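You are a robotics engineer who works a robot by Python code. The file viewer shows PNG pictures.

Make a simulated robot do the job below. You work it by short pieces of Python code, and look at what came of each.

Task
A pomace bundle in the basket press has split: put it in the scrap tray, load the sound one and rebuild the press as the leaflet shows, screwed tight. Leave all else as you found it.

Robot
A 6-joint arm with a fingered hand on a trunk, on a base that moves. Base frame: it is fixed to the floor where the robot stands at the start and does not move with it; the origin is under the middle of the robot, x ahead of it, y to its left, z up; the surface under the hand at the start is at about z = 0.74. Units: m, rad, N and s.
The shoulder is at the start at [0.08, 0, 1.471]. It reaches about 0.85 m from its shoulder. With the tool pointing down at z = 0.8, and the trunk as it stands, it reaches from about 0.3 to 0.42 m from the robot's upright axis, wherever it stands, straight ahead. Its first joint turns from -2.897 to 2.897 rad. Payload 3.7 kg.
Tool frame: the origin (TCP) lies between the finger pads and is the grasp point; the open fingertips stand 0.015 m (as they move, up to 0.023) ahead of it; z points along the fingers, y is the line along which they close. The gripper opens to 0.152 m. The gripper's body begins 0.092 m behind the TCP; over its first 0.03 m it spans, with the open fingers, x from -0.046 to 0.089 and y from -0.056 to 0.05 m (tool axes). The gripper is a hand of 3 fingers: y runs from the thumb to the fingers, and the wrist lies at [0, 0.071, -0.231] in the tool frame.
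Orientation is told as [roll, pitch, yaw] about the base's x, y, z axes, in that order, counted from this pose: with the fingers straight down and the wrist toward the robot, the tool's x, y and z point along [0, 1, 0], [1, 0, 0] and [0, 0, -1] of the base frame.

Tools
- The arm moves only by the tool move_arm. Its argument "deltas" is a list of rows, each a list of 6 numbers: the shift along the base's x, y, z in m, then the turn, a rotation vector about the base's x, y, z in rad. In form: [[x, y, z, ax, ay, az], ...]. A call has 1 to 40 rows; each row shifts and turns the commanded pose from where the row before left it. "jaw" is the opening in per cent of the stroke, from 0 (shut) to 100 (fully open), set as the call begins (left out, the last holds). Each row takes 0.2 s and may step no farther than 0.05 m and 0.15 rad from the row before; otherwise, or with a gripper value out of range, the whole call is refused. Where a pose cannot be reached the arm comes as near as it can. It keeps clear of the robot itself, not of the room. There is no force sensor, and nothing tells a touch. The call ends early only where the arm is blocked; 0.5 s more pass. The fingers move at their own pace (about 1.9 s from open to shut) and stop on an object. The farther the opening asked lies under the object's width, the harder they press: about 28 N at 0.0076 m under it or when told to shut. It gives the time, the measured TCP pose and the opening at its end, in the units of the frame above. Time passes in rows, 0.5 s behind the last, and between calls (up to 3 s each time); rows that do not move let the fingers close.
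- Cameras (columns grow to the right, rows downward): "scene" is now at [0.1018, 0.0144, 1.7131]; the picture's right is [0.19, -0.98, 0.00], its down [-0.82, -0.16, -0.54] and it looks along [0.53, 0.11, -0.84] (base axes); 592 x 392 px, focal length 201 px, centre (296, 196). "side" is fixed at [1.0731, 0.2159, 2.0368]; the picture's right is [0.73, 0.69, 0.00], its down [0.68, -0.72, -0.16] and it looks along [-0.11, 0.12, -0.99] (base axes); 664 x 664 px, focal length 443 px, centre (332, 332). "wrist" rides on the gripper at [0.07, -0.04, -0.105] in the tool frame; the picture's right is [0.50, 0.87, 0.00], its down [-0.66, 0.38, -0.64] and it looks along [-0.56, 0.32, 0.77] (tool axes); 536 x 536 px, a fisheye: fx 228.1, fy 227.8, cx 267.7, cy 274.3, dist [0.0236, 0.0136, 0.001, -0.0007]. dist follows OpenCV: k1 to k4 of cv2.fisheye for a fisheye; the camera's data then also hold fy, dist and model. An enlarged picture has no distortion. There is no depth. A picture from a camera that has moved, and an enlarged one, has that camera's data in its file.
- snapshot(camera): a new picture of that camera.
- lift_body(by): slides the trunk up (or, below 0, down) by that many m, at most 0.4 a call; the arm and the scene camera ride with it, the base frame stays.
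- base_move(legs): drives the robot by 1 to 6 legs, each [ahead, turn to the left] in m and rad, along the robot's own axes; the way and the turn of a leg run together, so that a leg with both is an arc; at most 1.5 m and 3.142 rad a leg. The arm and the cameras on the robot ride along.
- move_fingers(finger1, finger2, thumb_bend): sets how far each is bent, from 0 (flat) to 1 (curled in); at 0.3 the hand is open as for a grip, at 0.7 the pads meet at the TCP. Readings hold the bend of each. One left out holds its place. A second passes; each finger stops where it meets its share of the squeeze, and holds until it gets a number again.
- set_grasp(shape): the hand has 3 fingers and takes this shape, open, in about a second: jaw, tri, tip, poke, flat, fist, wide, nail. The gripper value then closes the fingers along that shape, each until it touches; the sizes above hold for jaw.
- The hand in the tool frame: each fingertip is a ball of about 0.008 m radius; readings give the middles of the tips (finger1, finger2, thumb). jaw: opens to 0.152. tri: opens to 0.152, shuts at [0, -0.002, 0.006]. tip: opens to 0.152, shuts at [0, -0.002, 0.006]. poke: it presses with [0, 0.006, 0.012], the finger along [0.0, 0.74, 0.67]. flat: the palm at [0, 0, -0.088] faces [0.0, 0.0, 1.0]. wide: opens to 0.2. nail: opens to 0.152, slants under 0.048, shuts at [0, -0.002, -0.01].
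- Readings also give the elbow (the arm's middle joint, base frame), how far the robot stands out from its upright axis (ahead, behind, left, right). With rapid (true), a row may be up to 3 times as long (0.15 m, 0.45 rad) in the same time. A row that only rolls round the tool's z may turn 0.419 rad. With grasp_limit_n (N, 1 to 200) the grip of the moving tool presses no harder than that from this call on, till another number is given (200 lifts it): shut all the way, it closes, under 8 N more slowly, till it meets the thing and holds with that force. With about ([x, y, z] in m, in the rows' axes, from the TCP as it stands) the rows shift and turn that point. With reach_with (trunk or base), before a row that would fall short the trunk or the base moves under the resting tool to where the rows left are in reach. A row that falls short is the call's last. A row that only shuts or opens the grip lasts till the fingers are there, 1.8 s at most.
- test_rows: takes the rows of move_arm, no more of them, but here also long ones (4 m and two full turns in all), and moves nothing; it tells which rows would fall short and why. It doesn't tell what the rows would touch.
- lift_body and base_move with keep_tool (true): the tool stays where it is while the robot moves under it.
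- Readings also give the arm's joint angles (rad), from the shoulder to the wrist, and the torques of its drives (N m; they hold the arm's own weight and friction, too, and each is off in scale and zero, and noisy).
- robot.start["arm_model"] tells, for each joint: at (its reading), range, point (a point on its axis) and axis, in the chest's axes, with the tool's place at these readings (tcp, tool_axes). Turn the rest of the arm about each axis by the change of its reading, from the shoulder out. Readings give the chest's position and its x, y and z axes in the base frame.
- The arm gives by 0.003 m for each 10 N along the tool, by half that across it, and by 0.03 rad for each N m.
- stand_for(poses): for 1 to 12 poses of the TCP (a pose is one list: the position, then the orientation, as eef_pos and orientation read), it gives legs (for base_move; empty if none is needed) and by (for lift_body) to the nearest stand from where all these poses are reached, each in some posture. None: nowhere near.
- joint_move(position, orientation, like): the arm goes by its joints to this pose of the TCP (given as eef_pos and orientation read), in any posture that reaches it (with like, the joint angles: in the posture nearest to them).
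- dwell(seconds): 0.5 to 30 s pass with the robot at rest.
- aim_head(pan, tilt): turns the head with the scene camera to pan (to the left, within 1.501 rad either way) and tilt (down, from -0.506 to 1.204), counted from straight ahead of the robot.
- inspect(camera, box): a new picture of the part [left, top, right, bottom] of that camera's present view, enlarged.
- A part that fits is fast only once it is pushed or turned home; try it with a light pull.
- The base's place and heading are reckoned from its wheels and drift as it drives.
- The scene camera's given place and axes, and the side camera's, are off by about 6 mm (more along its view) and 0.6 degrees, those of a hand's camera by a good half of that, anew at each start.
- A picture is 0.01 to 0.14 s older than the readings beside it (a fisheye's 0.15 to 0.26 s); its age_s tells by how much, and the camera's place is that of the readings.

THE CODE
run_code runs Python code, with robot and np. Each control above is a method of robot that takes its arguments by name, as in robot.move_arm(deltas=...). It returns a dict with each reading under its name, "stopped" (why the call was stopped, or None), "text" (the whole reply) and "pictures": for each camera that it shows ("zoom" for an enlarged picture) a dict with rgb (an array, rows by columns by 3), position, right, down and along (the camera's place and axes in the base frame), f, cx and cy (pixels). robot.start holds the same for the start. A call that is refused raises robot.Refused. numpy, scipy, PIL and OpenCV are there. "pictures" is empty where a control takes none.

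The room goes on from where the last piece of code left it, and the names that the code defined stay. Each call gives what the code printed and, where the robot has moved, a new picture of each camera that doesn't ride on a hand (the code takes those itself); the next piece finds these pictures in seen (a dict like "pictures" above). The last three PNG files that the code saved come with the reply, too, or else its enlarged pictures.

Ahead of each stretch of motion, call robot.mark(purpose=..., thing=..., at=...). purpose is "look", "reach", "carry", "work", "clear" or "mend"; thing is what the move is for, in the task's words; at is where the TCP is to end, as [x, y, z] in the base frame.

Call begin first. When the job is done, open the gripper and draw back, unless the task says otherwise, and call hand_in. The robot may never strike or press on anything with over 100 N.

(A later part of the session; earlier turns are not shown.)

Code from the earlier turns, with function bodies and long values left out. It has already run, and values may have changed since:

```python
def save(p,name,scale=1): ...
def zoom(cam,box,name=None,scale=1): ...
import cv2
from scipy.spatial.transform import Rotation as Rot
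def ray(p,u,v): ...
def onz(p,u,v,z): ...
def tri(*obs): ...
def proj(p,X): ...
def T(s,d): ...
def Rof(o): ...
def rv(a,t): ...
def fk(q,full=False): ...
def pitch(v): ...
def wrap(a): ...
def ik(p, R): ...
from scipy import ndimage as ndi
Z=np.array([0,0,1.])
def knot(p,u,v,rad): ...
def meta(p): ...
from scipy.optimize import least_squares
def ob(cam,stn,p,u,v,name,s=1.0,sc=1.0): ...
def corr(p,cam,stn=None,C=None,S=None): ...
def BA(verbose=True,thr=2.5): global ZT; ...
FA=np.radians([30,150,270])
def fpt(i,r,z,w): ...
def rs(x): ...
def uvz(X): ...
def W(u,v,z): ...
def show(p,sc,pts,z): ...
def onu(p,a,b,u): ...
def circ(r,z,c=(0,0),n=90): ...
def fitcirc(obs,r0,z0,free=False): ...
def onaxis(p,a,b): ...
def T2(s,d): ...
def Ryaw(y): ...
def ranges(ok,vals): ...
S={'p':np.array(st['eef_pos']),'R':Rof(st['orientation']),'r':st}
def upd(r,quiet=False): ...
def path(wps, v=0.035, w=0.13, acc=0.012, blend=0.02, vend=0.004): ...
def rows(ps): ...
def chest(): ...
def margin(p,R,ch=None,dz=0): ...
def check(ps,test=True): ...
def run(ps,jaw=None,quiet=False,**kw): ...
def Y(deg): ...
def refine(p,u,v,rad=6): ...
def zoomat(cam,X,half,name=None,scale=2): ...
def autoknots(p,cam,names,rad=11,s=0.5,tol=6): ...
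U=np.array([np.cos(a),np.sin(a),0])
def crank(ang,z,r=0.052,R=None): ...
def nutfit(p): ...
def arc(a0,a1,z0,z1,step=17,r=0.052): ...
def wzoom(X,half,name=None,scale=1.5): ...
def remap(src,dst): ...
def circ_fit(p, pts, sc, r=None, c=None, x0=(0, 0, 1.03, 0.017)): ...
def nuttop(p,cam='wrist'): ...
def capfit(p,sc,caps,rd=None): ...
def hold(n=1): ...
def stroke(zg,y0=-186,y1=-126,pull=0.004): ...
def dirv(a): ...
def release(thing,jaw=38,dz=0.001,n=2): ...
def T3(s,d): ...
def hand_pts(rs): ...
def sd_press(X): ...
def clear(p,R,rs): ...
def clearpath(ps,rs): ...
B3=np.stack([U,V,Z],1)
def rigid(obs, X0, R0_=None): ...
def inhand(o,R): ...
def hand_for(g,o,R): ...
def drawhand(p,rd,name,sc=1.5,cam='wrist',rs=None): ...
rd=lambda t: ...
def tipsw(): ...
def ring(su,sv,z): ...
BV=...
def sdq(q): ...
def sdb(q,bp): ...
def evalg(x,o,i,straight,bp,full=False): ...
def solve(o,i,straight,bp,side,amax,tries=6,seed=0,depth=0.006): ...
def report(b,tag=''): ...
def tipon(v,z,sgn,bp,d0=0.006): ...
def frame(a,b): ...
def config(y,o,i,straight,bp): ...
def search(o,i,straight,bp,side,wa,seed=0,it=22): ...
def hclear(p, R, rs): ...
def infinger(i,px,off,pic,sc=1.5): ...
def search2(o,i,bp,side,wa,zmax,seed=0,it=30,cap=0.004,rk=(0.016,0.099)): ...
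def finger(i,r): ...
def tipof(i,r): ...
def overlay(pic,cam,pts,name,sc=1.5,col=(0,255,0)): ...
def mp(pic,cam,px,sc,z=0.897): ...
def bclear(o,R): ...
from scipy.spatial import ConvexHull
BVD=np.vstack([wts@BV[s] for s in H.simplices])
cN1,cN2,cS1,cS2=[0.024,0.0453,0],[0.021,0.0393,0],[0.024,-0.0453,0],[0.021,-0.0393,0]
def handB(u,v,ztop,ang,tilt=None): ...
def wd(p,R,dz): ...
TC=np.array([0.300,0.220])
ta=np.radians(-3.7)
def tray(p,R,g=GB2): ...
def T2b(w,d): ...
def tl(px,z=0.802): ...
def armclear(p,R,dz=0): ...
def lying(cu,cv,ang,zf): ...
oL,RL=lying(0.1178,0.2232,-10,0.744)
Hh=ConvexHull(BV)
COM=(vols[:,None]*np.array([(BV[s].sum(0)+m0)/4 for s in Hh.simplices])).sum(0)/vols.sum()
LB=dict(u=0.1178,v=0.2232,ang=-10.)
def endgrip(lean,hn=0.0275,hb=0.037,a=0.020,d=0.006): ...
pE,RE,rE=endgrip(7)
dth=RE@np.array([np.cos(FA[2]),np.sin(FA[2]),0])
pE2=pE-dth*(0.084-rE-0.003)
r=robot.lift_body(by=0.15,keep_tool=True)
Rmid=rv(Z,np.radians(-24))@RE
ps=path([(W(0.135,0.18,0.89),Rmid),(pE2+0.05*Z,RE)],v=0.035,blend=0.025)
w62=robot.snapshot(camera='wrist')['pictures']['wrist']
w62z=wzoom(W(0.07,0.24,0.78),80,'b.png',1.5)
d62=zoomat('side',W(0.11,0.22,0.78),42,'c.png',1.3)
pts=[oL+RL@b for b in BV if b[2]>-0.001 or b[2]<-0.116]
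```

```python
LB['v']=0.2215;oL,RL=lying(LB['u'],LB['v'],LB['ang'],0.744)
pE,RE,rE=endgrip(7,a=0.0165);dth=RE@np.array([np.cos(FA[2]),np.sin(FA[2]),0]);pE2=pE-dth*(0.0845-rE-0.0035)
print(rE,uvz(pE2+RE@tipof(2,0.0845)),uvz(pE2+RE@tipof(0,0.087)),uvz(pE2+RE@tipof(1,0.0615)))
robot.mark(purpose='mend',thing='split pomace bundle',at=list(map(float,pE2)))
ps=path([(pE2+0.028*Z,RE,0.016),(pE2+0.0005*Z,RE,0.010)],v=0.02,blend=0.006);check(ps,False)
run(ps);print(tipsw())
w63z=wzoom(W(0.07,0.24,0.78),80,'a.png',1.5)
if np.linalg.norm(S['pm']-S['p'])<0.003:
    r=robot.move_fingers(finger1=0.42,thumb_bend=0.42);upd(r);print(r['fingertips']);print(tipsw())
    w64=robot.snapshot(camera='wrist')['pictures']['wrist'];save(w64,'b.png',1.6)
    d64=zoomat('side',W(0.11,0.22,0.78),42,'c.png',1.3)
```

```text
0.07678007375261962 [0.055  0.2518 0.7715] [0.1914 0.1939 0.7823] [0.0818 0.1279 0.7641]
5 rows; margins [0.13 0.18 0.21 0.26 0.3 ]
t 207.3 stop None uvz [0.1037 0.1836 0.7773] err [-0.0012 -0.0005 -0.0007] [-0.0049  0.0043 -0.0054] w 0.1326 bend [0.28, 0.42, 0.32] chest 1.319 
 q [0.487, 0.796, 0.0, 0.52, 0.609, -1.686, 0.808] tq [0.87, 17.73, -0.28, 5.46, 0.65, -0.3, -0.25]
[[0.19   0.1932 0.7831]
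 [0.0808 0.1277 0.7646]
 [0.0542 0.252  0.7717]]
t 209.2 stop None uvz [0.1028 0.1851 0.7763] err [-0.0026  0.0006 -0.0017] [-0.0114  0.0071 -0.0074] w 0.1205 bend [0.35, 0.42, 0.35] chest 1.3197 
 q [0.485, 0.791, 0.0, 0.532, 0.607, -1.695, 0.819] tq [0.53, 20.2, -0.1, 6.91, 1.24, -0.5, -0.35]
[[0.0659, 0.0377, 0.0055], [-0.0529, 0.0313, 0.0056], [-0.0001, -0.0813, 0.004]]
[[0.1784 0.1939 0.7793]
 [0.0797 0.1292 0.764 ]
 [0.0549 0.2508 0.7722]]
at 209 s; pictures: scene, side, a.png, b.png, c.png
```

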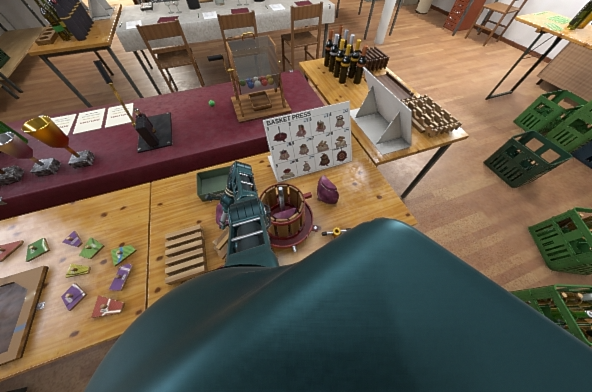

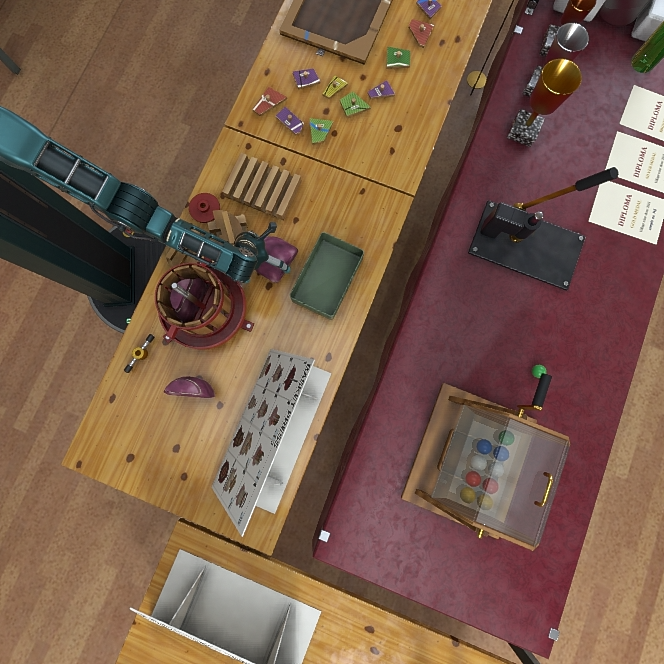

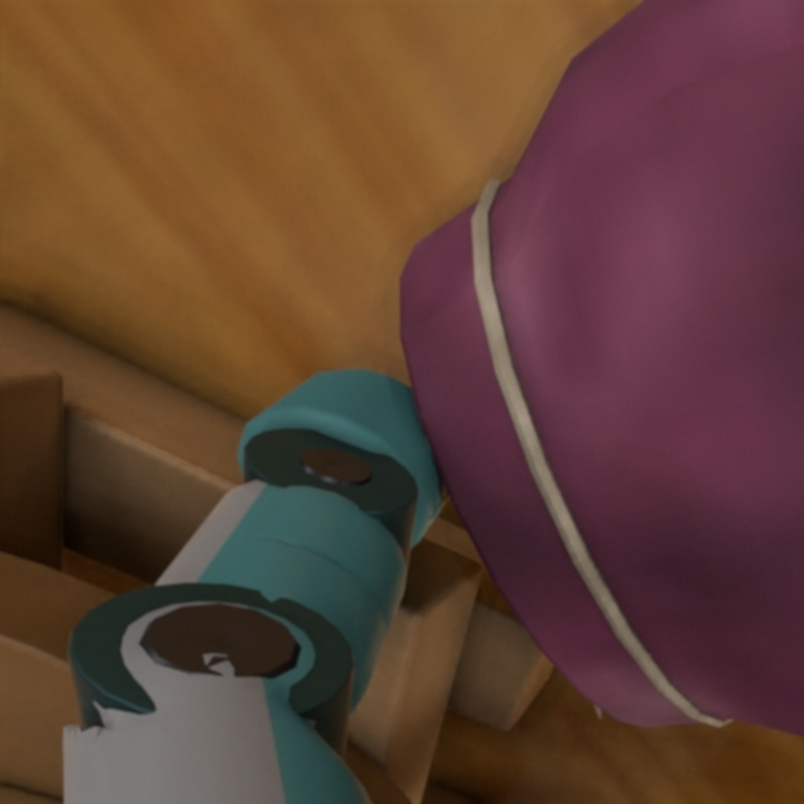

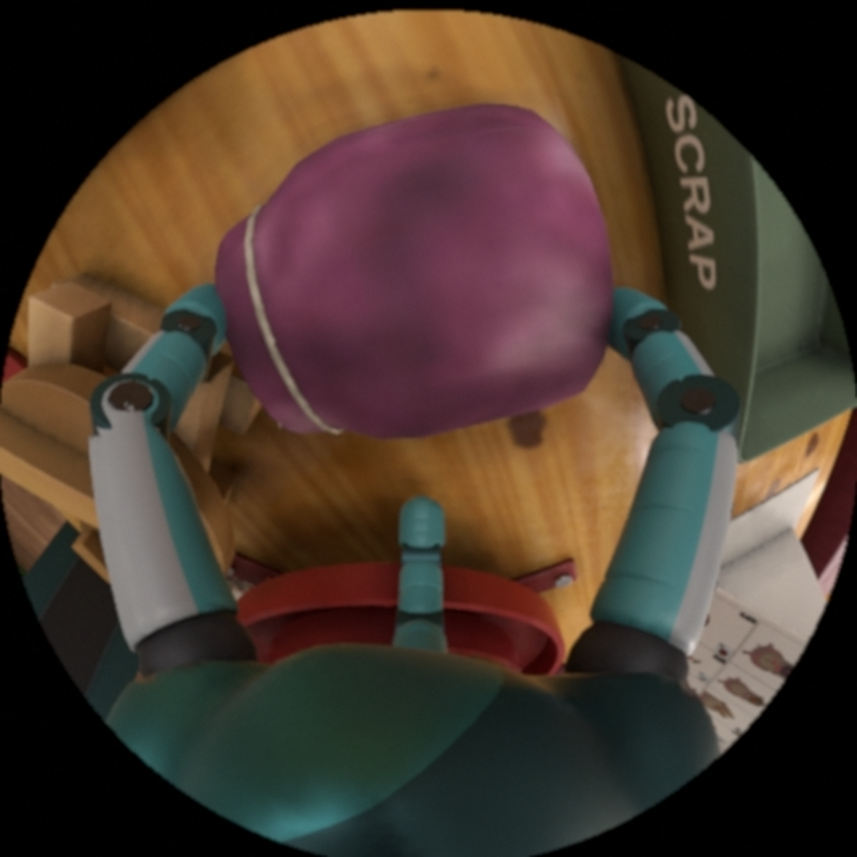

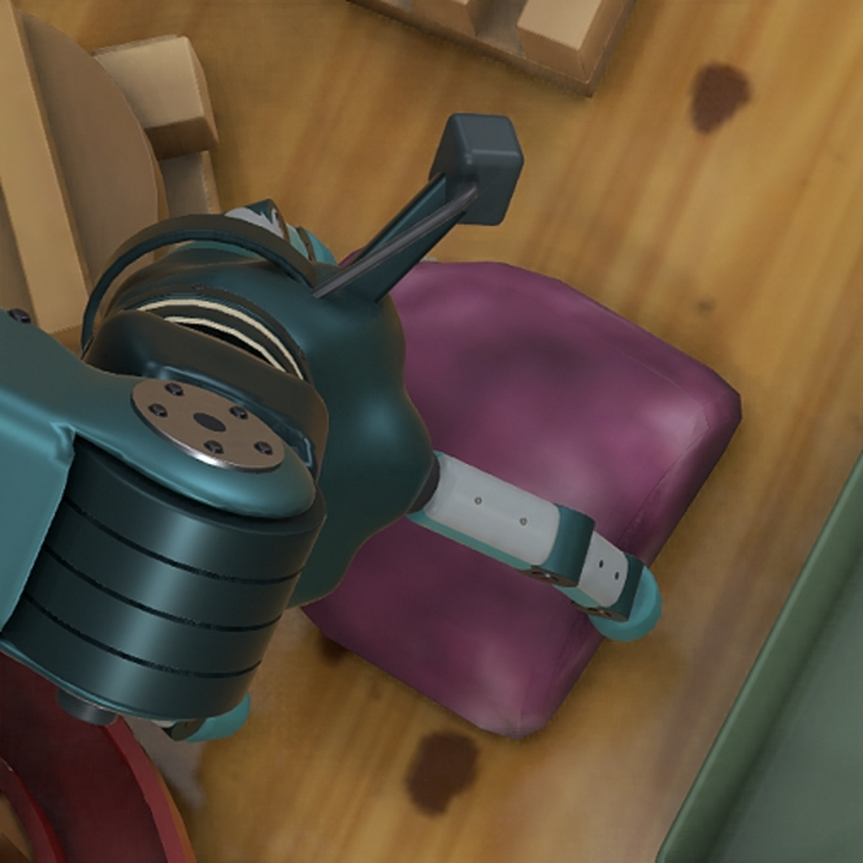

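```python
robot.mark(purpose='carry',thing='split pomace bundle',at=list(map(float,W(0.262,0.228,0.782))))
ps=path([(pE2+0.012*Z+0.004*U,RE,0.007),(pE2+0.035*Z+0.012*U,RE,0.012)],v=0.012,blend=0.005);check(ps,False)
run(ps);print(S['r']['fingertips']);print(tipsw())
w65=robot.snapshot(camera='wrist')['pictures']['wrist'];save(w65,'b.png',1.6)
d65=zoomat('side',W(0.12,0.22,0.81),42,'c.png',1.3)
```

```text
5 rows; margins [0.3  0.28 0.25 0.23 0.21]
t 210.6 stop None uvz [0.116  0.1857 0.8124] err [-0.0017  0.0017 -0.0001] [-0.0027  0.0099 -0.0053] w 0.1204 bend [0.35, 0.42, 0.35] chest 1.3197 
 q [0.487, 0.803, 0.0, 0.648, 0.627, -1.799, 0.89] tq [0.47, 21.88, -0.4, 7.16, 1.53, -0.32, -0.49]
[[0.0649, 0.0377, 0.006], [-0.0529, 0.0313, 0.0056], [-0.0001, -0.0813, 0.004]]
[[0.1908 0.1941 0.8149]
 [0.093  0.1299 0.7996]
 [0.068  0.2514 0.8089]]
at 211 s; pictures: scene, side, b.png, c.png
```

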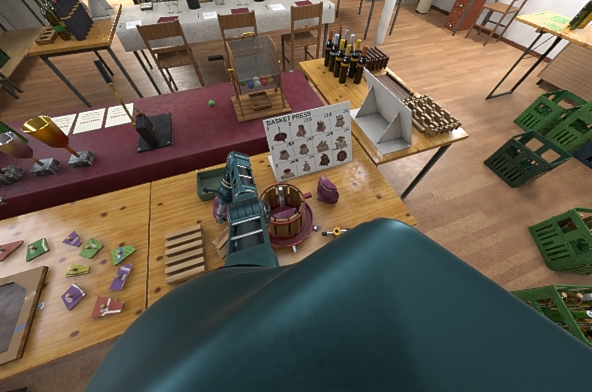

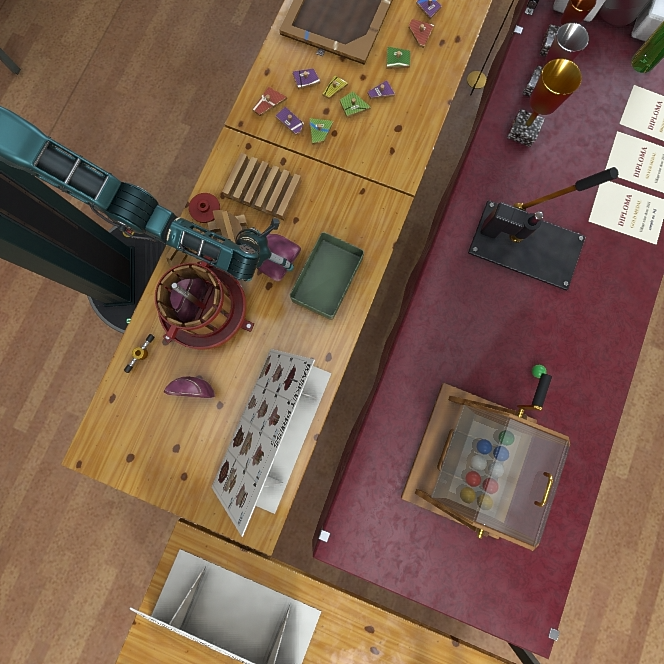

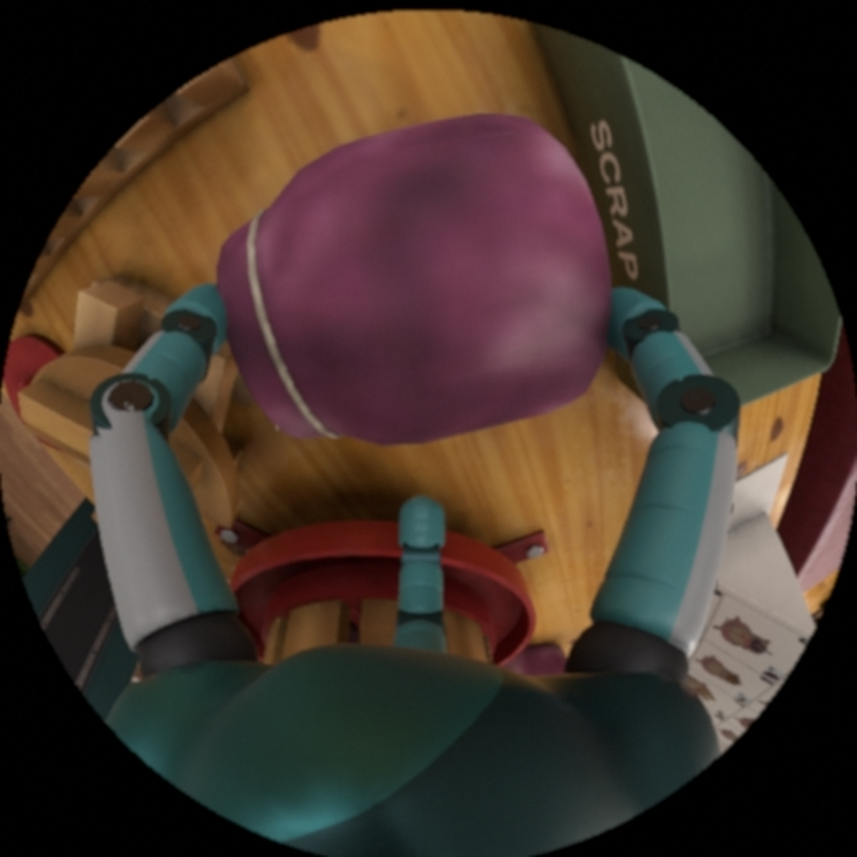

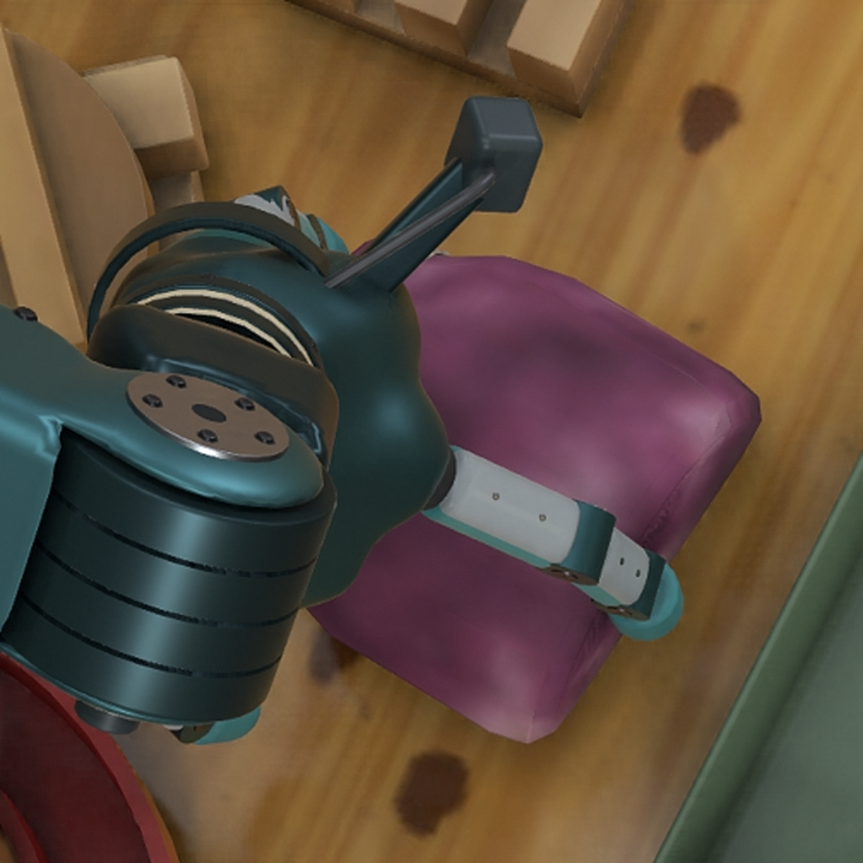

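```python
def purple(rgb):
    f=cv2.GaussianBlur(rgb,(0,0),1.0).astype(float)+1;R_,G_,B_=f[...,0],f[...,1],f[...,2]
    m=(R_>1.2*G_)&(B_>1.08*G_)&(R_>B_)&(B_>0.5*R_);wood=(R_>1.35*B_)&(G_>1.1*B_)|((G_>1.05*R_)&(G_>1.15*B_))
    return m,wood
def silh(pic,cam,o,R,lim=12):
    c=corr(pic,cam);m,wood=purple(pic['rgb']);m=ndi.binary_fill_holes(ndi.binary_closing(ndi.binary_opening(m,iterations=1),iterations=4))
    lab,n=ndi.label(m);a=proj(c,o+R@COM)[0].astype(int);hp=proj(c,o+BVD[::5]@R.T);mk=np.zeros(m.shape,np.uint8);cv2.fillConvexPoly(mk,cv2.convexHull(hp.astype(np.int32)),1)
    k=np.argmax(np.bincount(lab[mk>0],minlength=n+1)[1:])+1;m=lab==k
    e=m&~ndi.binary_erosion(m)&ndi.binary_dilation(wood&~m,iterations=4);e[:3]=e[-3:]=False;e[:,:3]=e[:,-3:]=False
    y,x=np.nonzero(e);P=np.c_[x,y].astype(float);return c,P[::max(1,len(P)//150)]
BVE=np.unique(np.vstack([BV[s[[0,1,2]]]*t+BV[s[[1,2,0]]]*(1-t) for s in Hh.simplices for t in (1,0.5)]).round(5),axis=0)
def bfit(pics,o,R,free=(0,1,2,3,4,5),names=()):
    D_=[silh(p,cam,o,R) for p,cam in pics];c0=o+R@COM
    def pose(y):
        x=np.zeros(6);x[list(free)]=y;Rn=Rot.from_rotvec(B3@x[3:]).as_matrix()@R;return c0+B3@x[:3]-Rn@COM,Rn
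    def f(y):
        on,Rn=pose(y);out=[]
        for c,P in D_:
            eq=ConvexHull(proj(c,on+BVE@Rn.T)).equations;out.append((P@eq[:,:2].T+eq[:,2]).max(1)/c['f']*np.linalg.norm(c0-c['position'])*1000)
        return np.concatenate(out)
    s=least_squares(f,np.zeros(len(free)),x_scale=[0.01 if i<3 else 0.15 for i in free],loss='soft_l1',diff_step=None);on,Rn=pose(s.x)
    print('com',uvz(on+Rn@COM),'x axis',(B3.T@Rn[:,0]).round(3),'z axis',(B3.T@Rn[:,2]).round(3),'delta',s.x.round(4),'med res',np.median(np.abs(s.fun)).round(2),[len(P) for c,P in D_])
    for (p,cam),n in zip(pics,names): overlay(p,cam,on+BV@Rn.T,n,1.4)
    return on,Rn
bfit([(w62,'wrist'),(d62,'side')],oL,RL) if False else None
o65,R65=bfit([(w65,'wrist'),(d65,'side')],oL+0.035*Z+0.012*U,RL,names=('a.png','b.png'))
GB3=inhand(o65,R65)
tb=(S['pm']+np.array(S['r']['fingertips'])@S['Rm'].T-o65)@R65;print(tb)
```

```text
com [0.1351 0.2227 0.8016] x axis [-0.056  0.063  0.996] z axis [-0.987  0.146 -0.065] delta [ 0.0009  0.002   0.0006 -0.0637 -0.0555  0.0262] med res 1.33 [198, 218]
[[ 0.0424 -0.0206 -0.1229]
 [ 0.0286 -0.0978 -0.0348]
 [ 0.0469  0.0179  0.007 ]]
at 211 s; pictures: a.png, b.png
```

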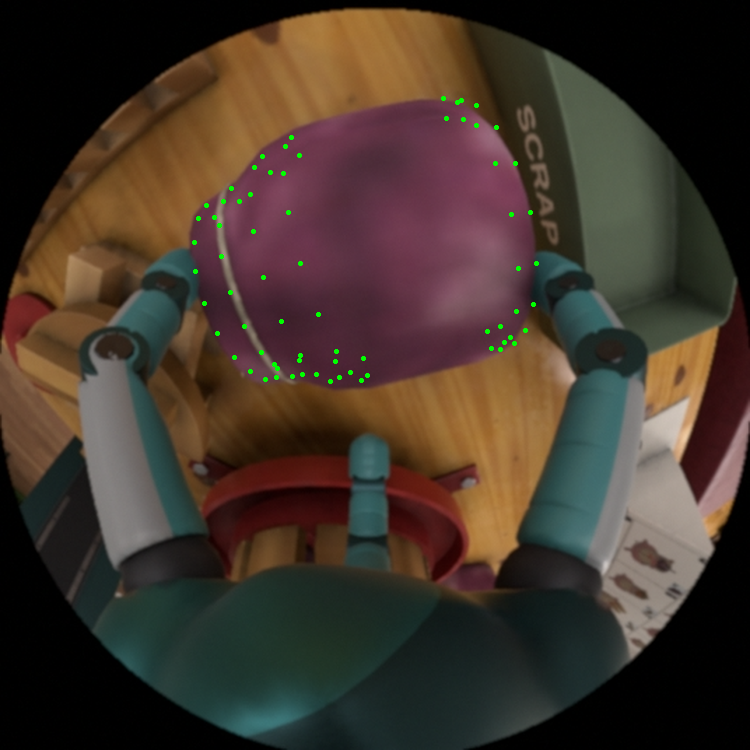

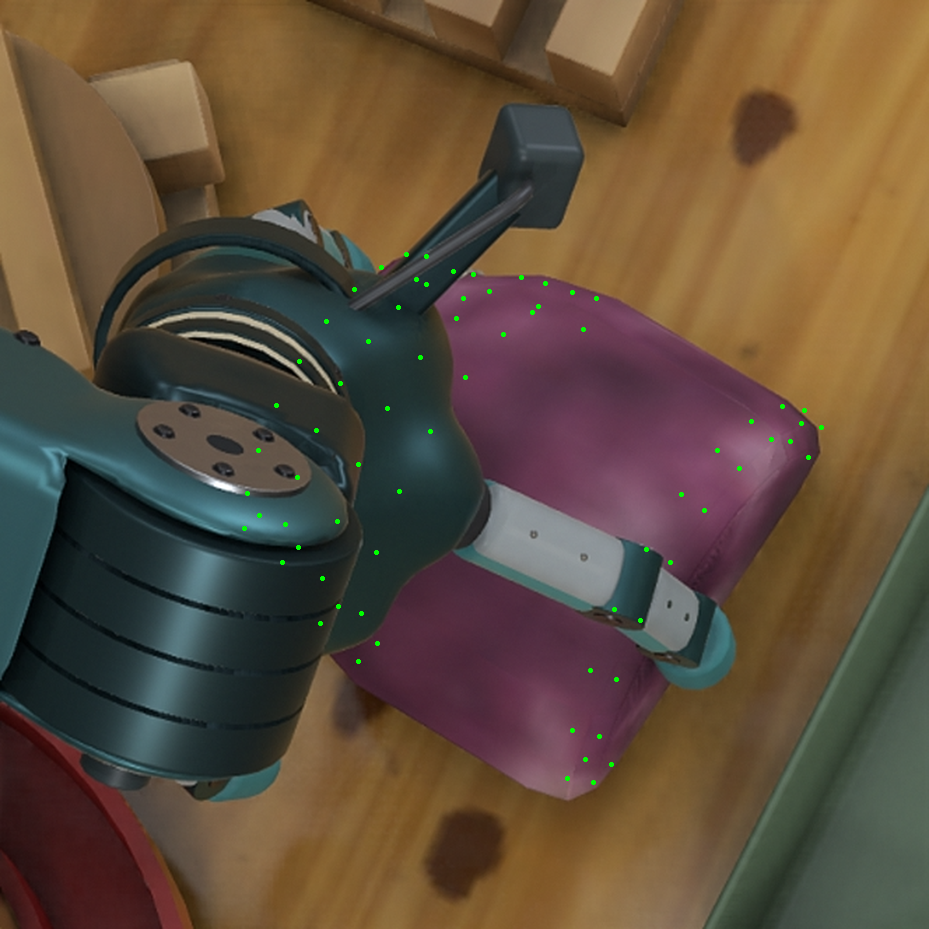

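```python
gc=GB3[0]+GB3[1]@(COM+[0,-0.0015,0])
def at(u,v,z,d): R=rv(Z,np.radians(d))@RE;return W(u,v,z)-R@gc,R
PF=at(0.299,0.215,0.775,-85.3);print(tray(*PF,g=GB3),armclear(*PF,dz=-0.165),uvz(PF[0]))
ps=path([(*at(0.142,0.222,0.835,-6),0.02),at(0.19,0.22,0.885,-36),at(0.299,0.215,0.775+0.165,-85.3)],v=0.03,w=0.125,blend=0.02,acc=0.008);check(ps,False)
for p,R in ps: print(uvz(p),tray(p,R,GB3)[:11],uvz(p+R@tipof(1,0.0615)),hclear(p,R,[0.076,0.062,0.081]).min().round(3))
if min(margin(*a)[1] for a in ps)>0.04:
    run(ps);print(S['r']['fingertips'])
    w66=robot.snapshot(camera='wrist')['pictures']['wrist'];save(w66,'b.png',1.6)
    d66=zoomat('side',W(0.29,0.215,0.88),60,'c.png',1.3)
```

```text
zmin 0.7487 near 0.0056 far 0.0057 right 0.0464 left 0.0477 {'m': 0.48, 'cl': array([0.119, 0.087, 0.079]), 'el': array([-0.073,  0.171,  1.035]), 'wr': array([0.188, 0.208, 1.014]), 'q': array([ 0.31,  1.11,  0.  ,  0.51,  0.32, -0.98,  2.42])} [0.262  0.2308 0.7856]
16 rows; margins [0.18 0.15 0.14 0.18 0.23 0.27 0.33 0.4  0.48 0.57 0.65 0.74 0.74 0.64 0.54 0.48]
[0.1177 0.1849 0.8214] zmin 0.7846 [0.093  0.1299 0.808 ] 0.051
[0.1193 0.1872 0.8362] zmin 0.7994 [0.0918 0.1336 0.8228] 0.053
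[0.1229 0.1898 0.8494] zmin 0.8126 [0.0915 0.1382 0.836 ] 0.054
[0.1297 0.1926 0.8603] zmin 0.8235 [0.0931 0.1447 0.8469] 0.06
[0.1374 0.1957 0.8715] zmin 0.8346 [0.0954 0.1523 0.8581] 0.068
[0.1451 0.1987 0.8827] zmin 0.8458 [0.0983 0.1606 0.8692] 0.073
[0.1535 0.2019 0.8934] zmin 0.8566 [0.1026 0.1695 0.88  ] 0.083
[0.1664 0.2055 0.9019] zmin 0.8651 [0.112  0.1793 0.8885] 0.098
[0.1811 0.2094 0.9094] zmin 0.8726 [0.1241 0.1897 0.896 ] 0.115
[0.1958 0.2133 0.9169] zmin 0.8800 [0.1369 0.2004 0.9035] 0.133
[0.2105 0.2172 0.9244] zmin 0.8875 [0.1505 0.2113 0.9109] 0.152
[0.2252 0.2211 0.9319] zmin 0.8950 [0.1649 0.2222 0.9184] 0.172
[0.2395 0.2248 0.9391] zmin 0.9023 [0.1798 0.2328 0.9257] 0.192
[0.2507 0.2278 0.9448] zmin 0.9080 [0.1919 0.2411 0.9314] 0.208
[0.2582 0.2298 0.9486] zmin 0.9118 [0.2003 0.2465 0.9352] 0.219
[0.262  0.2308 0.9506] zmin 0.9137 [0.2046 0.2493 0.9372] 0.225
t 214.5 stop None uvz [0.2632 0.2314 0.9496] err [ 0.0009  0.001  -0.001 ] [ 0.011   0.0039 -0.0026] w 0.12 bend [0.35, 0.42, 0.35] chest 1.3197 
 q [0.316, 1.11, 0.0, 0.517, 0.332, -0.983, 2.421] tq [0.65, 26.94, -0.19, 9.49, 0.23, 1.0, -0.44]
[[0.0649, 0.0377, 0.006], [-0.0529, 0.0313, 0.0056], [-0.0001, -0.0813, 0.004]]
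at 214 s; pictures: scene, side, b.png, c.png
```

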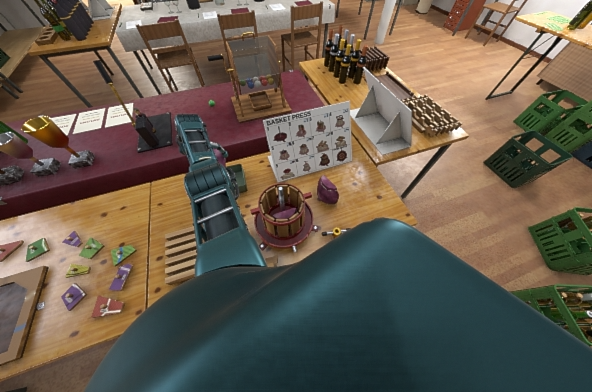

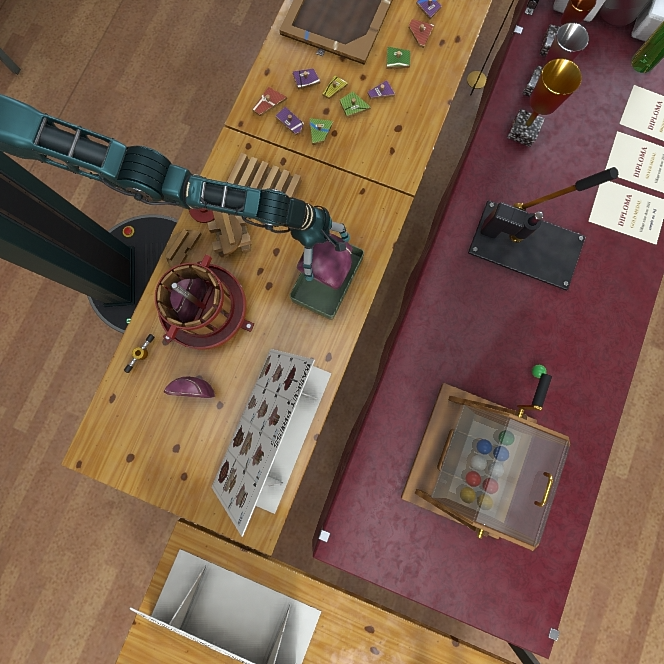

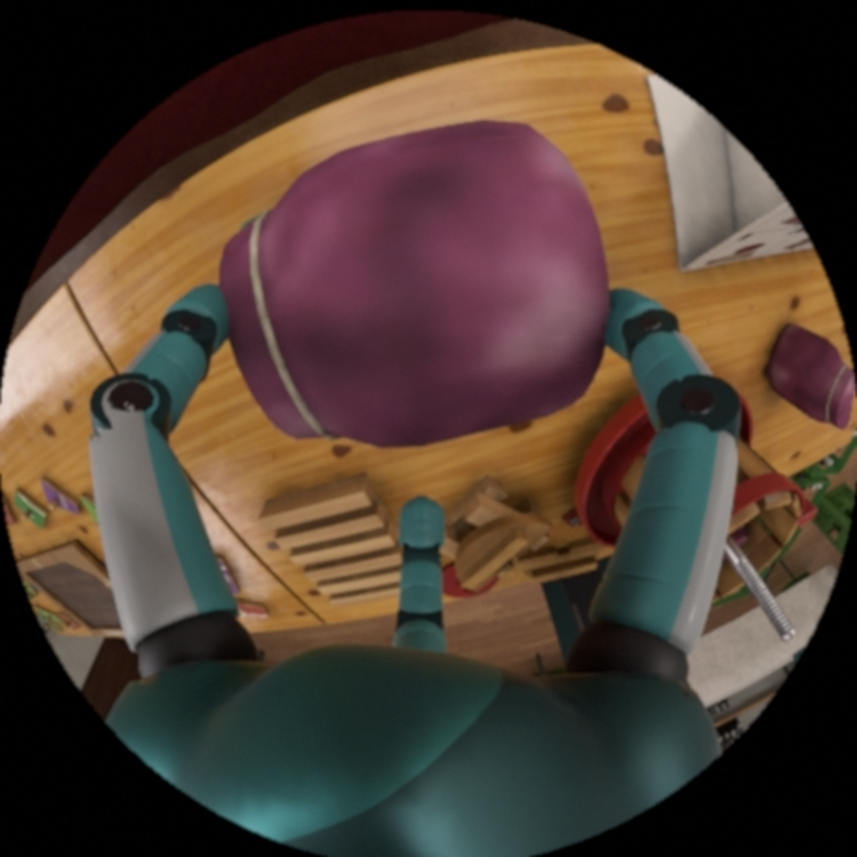

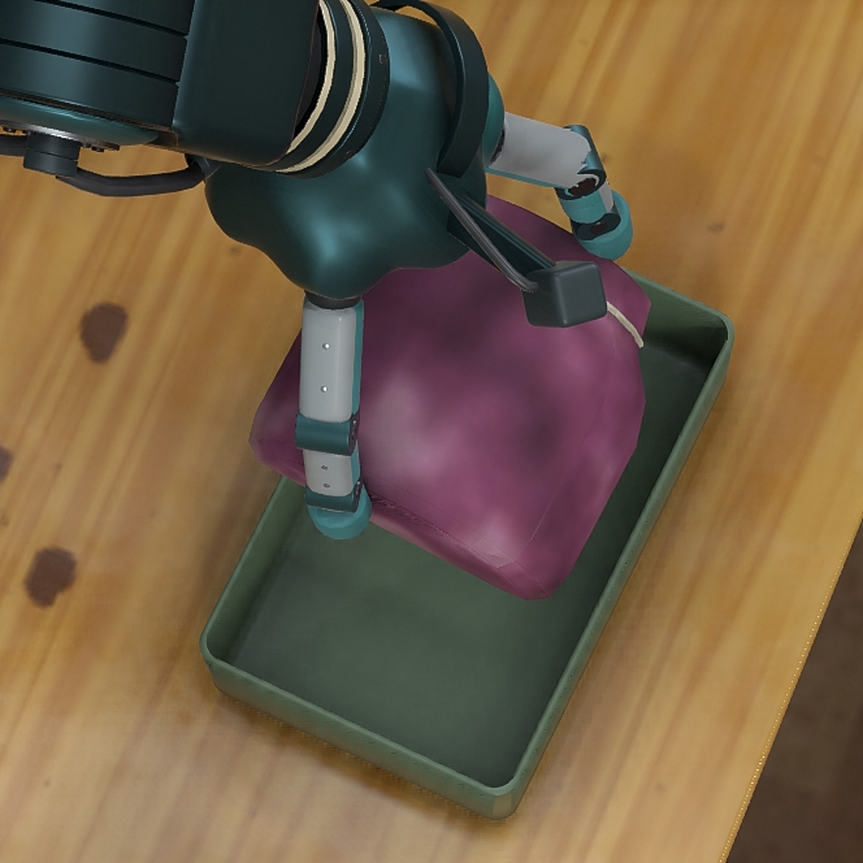

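```python
c66=corr(d66,'side')
def tl2(px,z): q=uvz(onz(c66,px[0]/1.3,px[1]/1.3,z));return ((q[:2]-TC)@np.array([[np.cos(ta),-np.sin(ta)],[np.sin(ta),np.cos(ta)]])).round(4)
nr=[tl2(px,0.932) for px in [(250,436),(258,403),(299,336)]];fr=[tl2(px,0.917) for px in [(549,596),(572,567),(637,449),(645,400)]];print(nr,fr)
off=(min(a[0] for a in nr)+max(a[0] for a in fr))/2;print('offset',off)
if abs(off)<0.003:
    r=robot.lift_body(by=-0.155);S['p']=S['p']+[0,0,r['chest position'][2]-1.3197];upd(r);print(r['fingertips'])
    w67=robot.snapshot(camera='wrist')['pictures']['wrist'];save(w67,'b.png',1.6)
    d67=zoomat('side',W(0.29,0.215,0.8),55,'c.png',1.3)
```

```text
[array([-0.0603, -0.0494]), array([-0.0632, -0.0371]), array([-0.0609, -0.0079])] [array([ 0.0615, -0.053 ]), array([ 0.0644, -0.0396]), array([0.0668, 0.0109]), array([0.0615, 0.0291])]
offset 0.001799999999999996
t 217.6 stop None uvz [0.2635 0.2313 0.7959] err [ 0.0012  0.001  -0.0055] [ 0.0097  0.0057 -0.0036] w 0.1199 bend [0.35, 0.42, 0.35] chest 1.1705 
 q [0.316, 1.114, 0.0, 0.489, 0.339, -0.96, 2.409] tq [0.54, 27.16, 0.05, 9.87, 0.14, 0.91, -0.41]
[[0.0649, 0.0377, 0.006], [-0.0529, 0.0313, 0.0056], [-0.0001, -0.0813, 0.004]]
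at 218 s; pictures: scene, side, b.png, c.png
```

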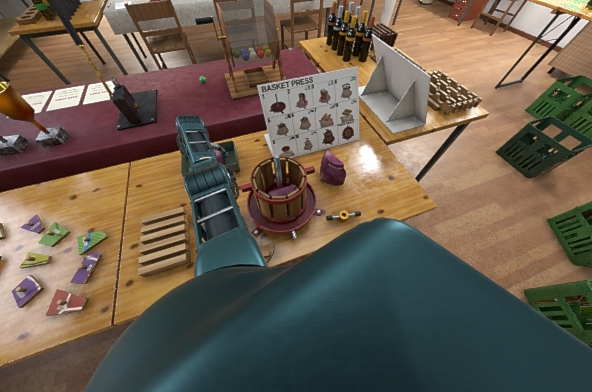

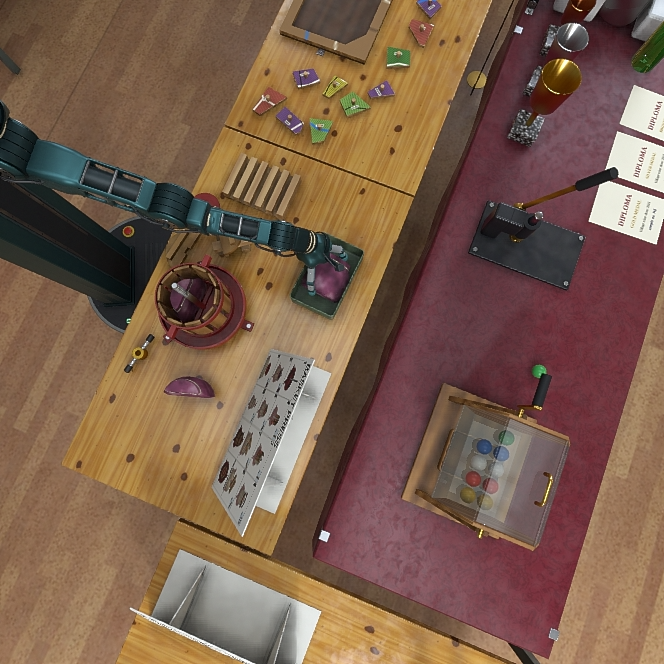

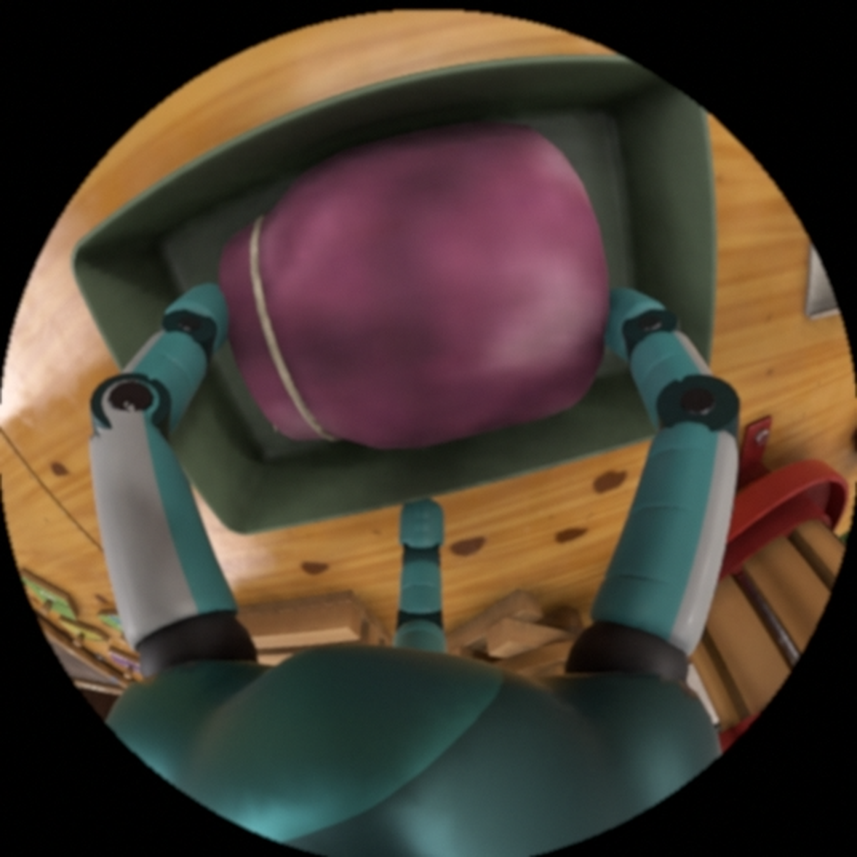

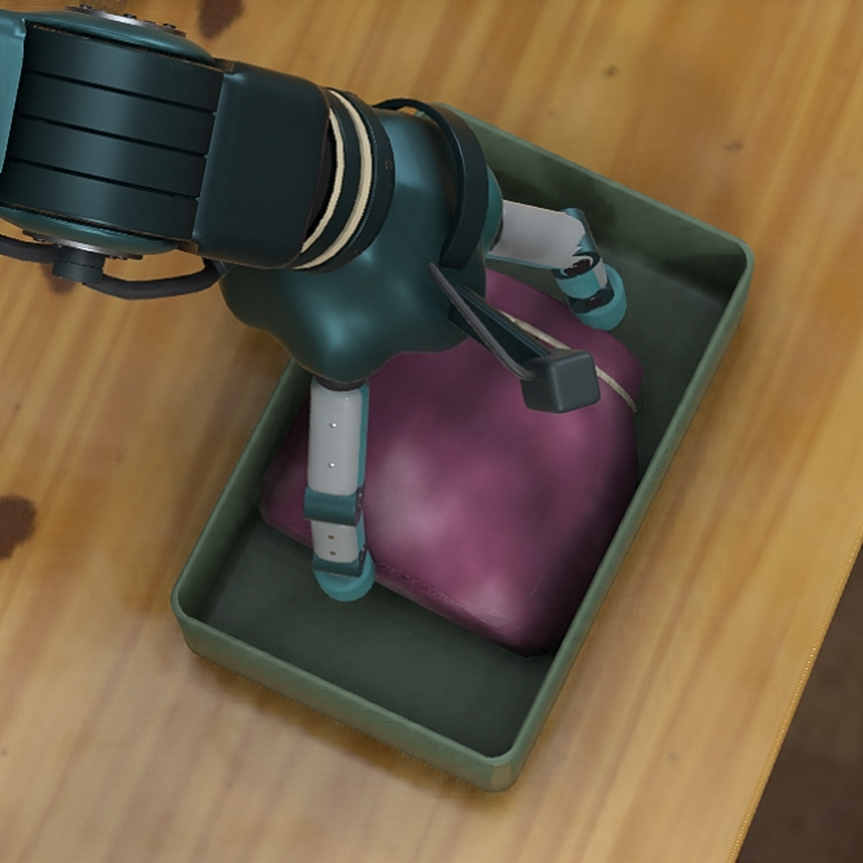

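```python
S['p']=PF[0]+0.0105*Z
ps=path([(PF[0]-0.0035*Z-0.0015*U,S['R'],0.006)],v=0.006,blend=0,vend=0.003);run(ps)
robot.mark(purpose='clear',thing='split pomace bundle',at=list(map(float,S['p']+0.2*Z)))
r=robot.set_grasp(shape='jaw');upd(r);print(r['fingertips']);print(tipsw())
w68=robot.snapshot(camera='wrist')['pictures']['wrist'];save(w68,'a.png',1.6)
dS=zoomat('side',W(0.065,-0.222,0.81),30,'b.png',1.3)
sS=zoomat('scene',W(0.065,-0.222,0.81),26,'c.png',1.6)
```

```text
t 218.6 stop None uvz [0.2612 0.2306 0.781 ] err [ 0.0007  0.0001 -0.0011] [ 0.003   0.0013 -0.0026] w 0.1199 bend [0.35, 0.42, 0.35] chest 1.1689 
 q [0.312, 1.112, 0.0, 0.449, 0.337, -0.92, 2.396] tq [0.5, 25.22, -0.13, 8.77, 0.21, 0.86, -0.37]
t 219.5 stop None uvz [0.2623 0.2299 0.7837] err [ 0.002  -0.0002  0.0016] [ 0.0048  0.0004 -0.0006] w 0.1506 bend [0.29, 0.3, 0.31] chest 1.1689 
 q [0.312, 1.126, 0.0, 0.417, 0.342, -0.902, 2.388] tq [0.34, 21.51, -0.11, 6.33, 0.01, 0.39, -0.17]
[[0.0735, 0.0415, 0.0059], [-0.072, 0.0417, 0.006], [-0.0004, -0.0854, 0.0054]]
[[0.2799 0.1472 0.7879]
 [0.1844 0.2551 0.7677]
 [0.3266 0.2861 0.7786]]
at 220 s; pictures: scene, side, a.png, b.png, c.png
```

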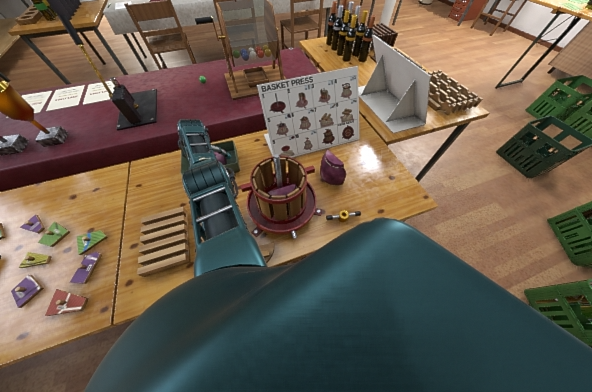

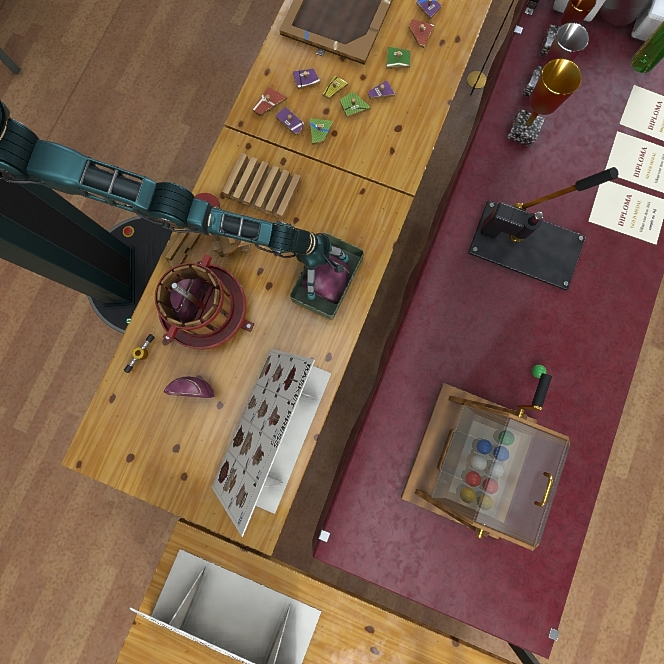

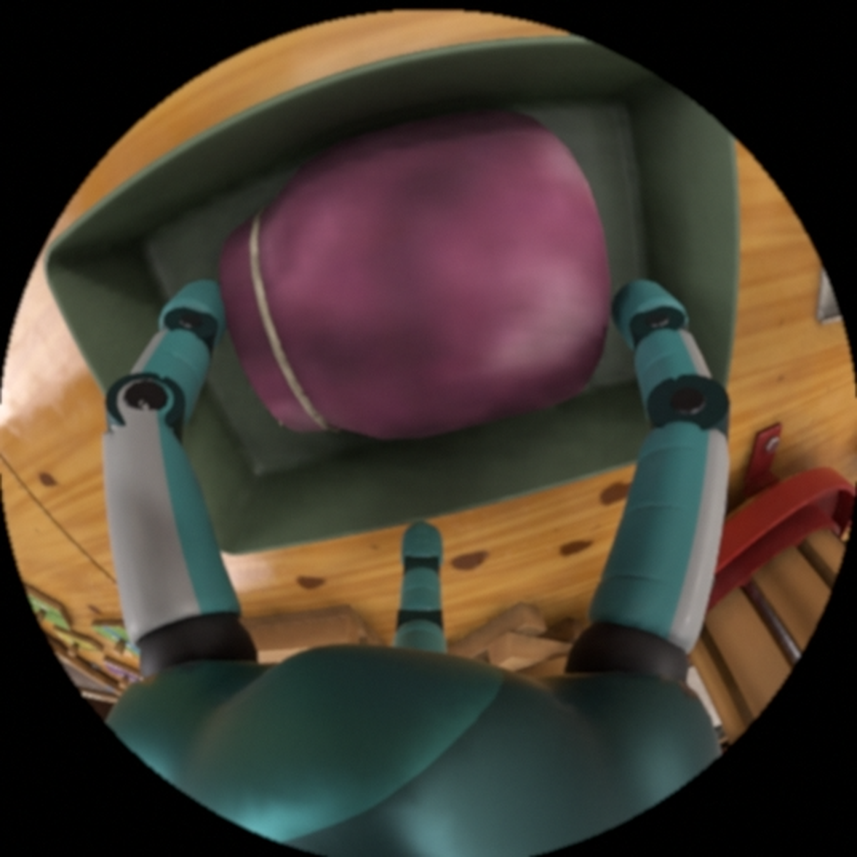

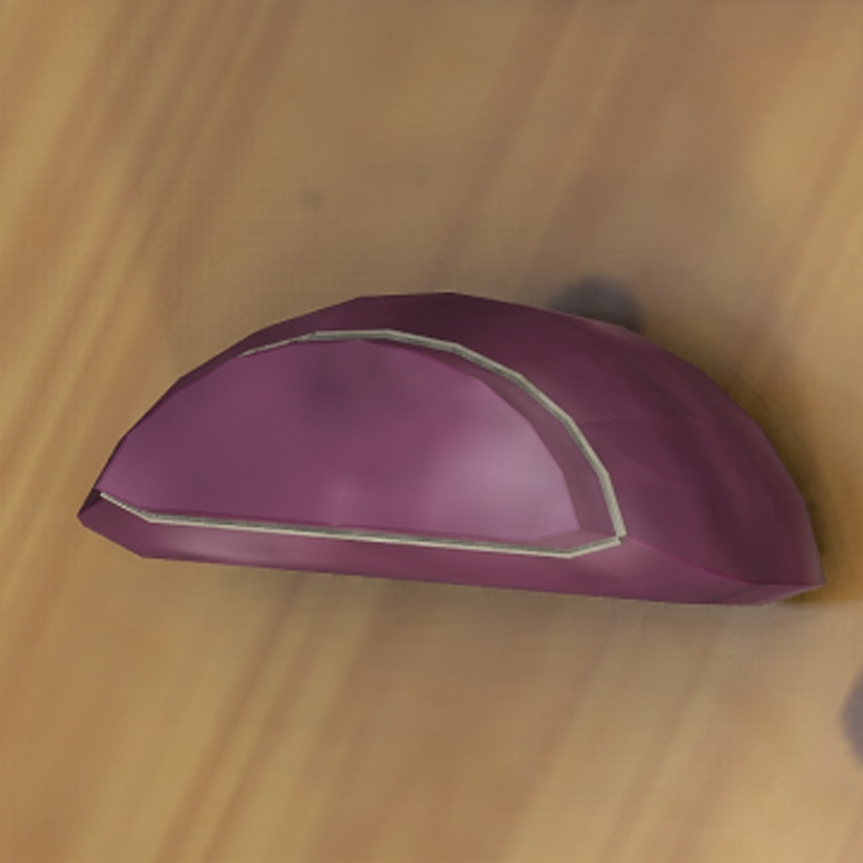

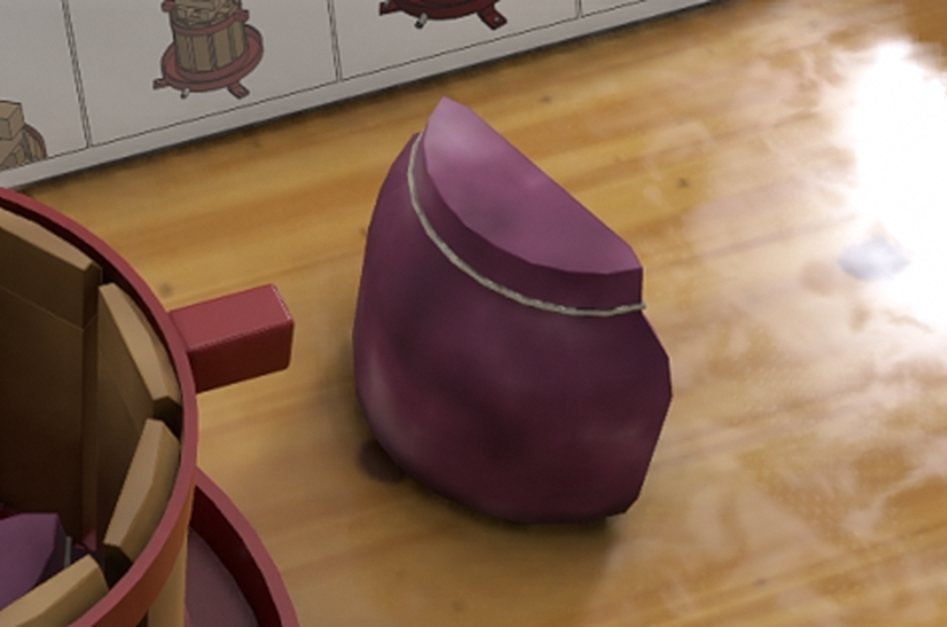

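```python
cd=corr(dS,'side');cs=corr(sS,'scene')
oS,RS=rigid([(cd,1.3,cS1,(580,531)),(cd,1.3,cN1,(96,487)),(cs,1.6,cS1,(444,97)),(cs,1.6,cN1,(641,268)),(cs,1.6,cN2,(626,242)),(cs,1.6,cS2,(471,109)),(cd,1.3,[0.018,-0.060,-0.111],(826,583)),(cs,1.6,[0.018,0.060,-0.111],(638,497))],W(0.07,-0.25,0.86),rv(Z,np.radians(107))@B3)
show(cd,1.3,[(580,531),(96,487)],0.861);show(cs,1.6,[(444,97),(641,268)],0.861)
overlay(dS,'side',oS+BV@RS.T,'a.png',1.3);overlay(sS,'scene',oS+BV@RS.T,'b.png',1.6)
print(BV[(BV[:,1]>0)].round(4))
```

```text
origin [ 0.078  -0.2607  0.863 ] euler uvz [  0.0994   1.9063 107.524 ] res mm 3.7
(580, 531) [ 0.1135 -0.2248  0.861 ]
(96, 487) [ 0.0272 -0.2507  0.861 ]
(444, 97) [ 0.1144 -0.2259  0.861 ]
(641, 268) [ 0.0283 -0.2517  0.861 ]
[[ 0.021   0.0393  0.    ]
 [ 0.024   0.0453  0.    ]
 [ 0.0355  0.0395  0.    ]
 [ 0.045   0.03    0.    ]
 [ 0.0515  0.019   0.    ]
 [ 0.055   0.0065  0.    ]
 [ 0.0193  0.0415 -0.0135]
 [ 0.0226  0.0478 -0.0135]
 [ 0.0352  0.0417 -0.0135]
 [ 0.0457  0.0316 -0.0135]
 [ 0.0528  0.02   -0.0135]
 [ 0.0567  0.0069 -0.0135]
 [ 0.0142  0.0491 -0.03  ]
 [ 0.0184  0.0566 -0.03  ]
 [ 0.0345  0.0494 -0.03  ]
 [ 0.0478  0.0375 -0.03  ]
 [ 0.0569  0.0238 -0.03  ]
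 [ 0.0618  0.0081 -0.03  ]
 [ 0.012   0.0523 -0.044 ]
 [ 0.0166  0.0602 -0.044 ]
 [ 0.0342  0.0525 -0.044 ]
 [ 0.0487  0.0399 -0.044 ]
 [ 0.0587  0.0253 -0.044 ]
 [ 0.064   0.0086 -0.044 ]
 [ 0.012   0.0523 -0.11  ]
 [ 0.0166  0.0602 -0.11  ]
 [ 0.0342  0.0525 -0.11  ]
 [ 0.0487  0.0399 -0.11  ]
 [ 0.0587  0.0253 -0.11  ]
 [ 0.064   0.0086 -0.11  ]
 [ 0.0134  0.0503 -0.117 ]
 [ 0.0177  0.058  -0.117 ]
 [ 0.0344  0.0506 -0.117 ]
 [ 0.0482  0.0384 -0.117 ]
 [ 0.0576  0.0243 -0.117 ]
 [ 0.0626  0.0083 -0.117 ]]
at 220 s; pictures: a.png, b.png
```

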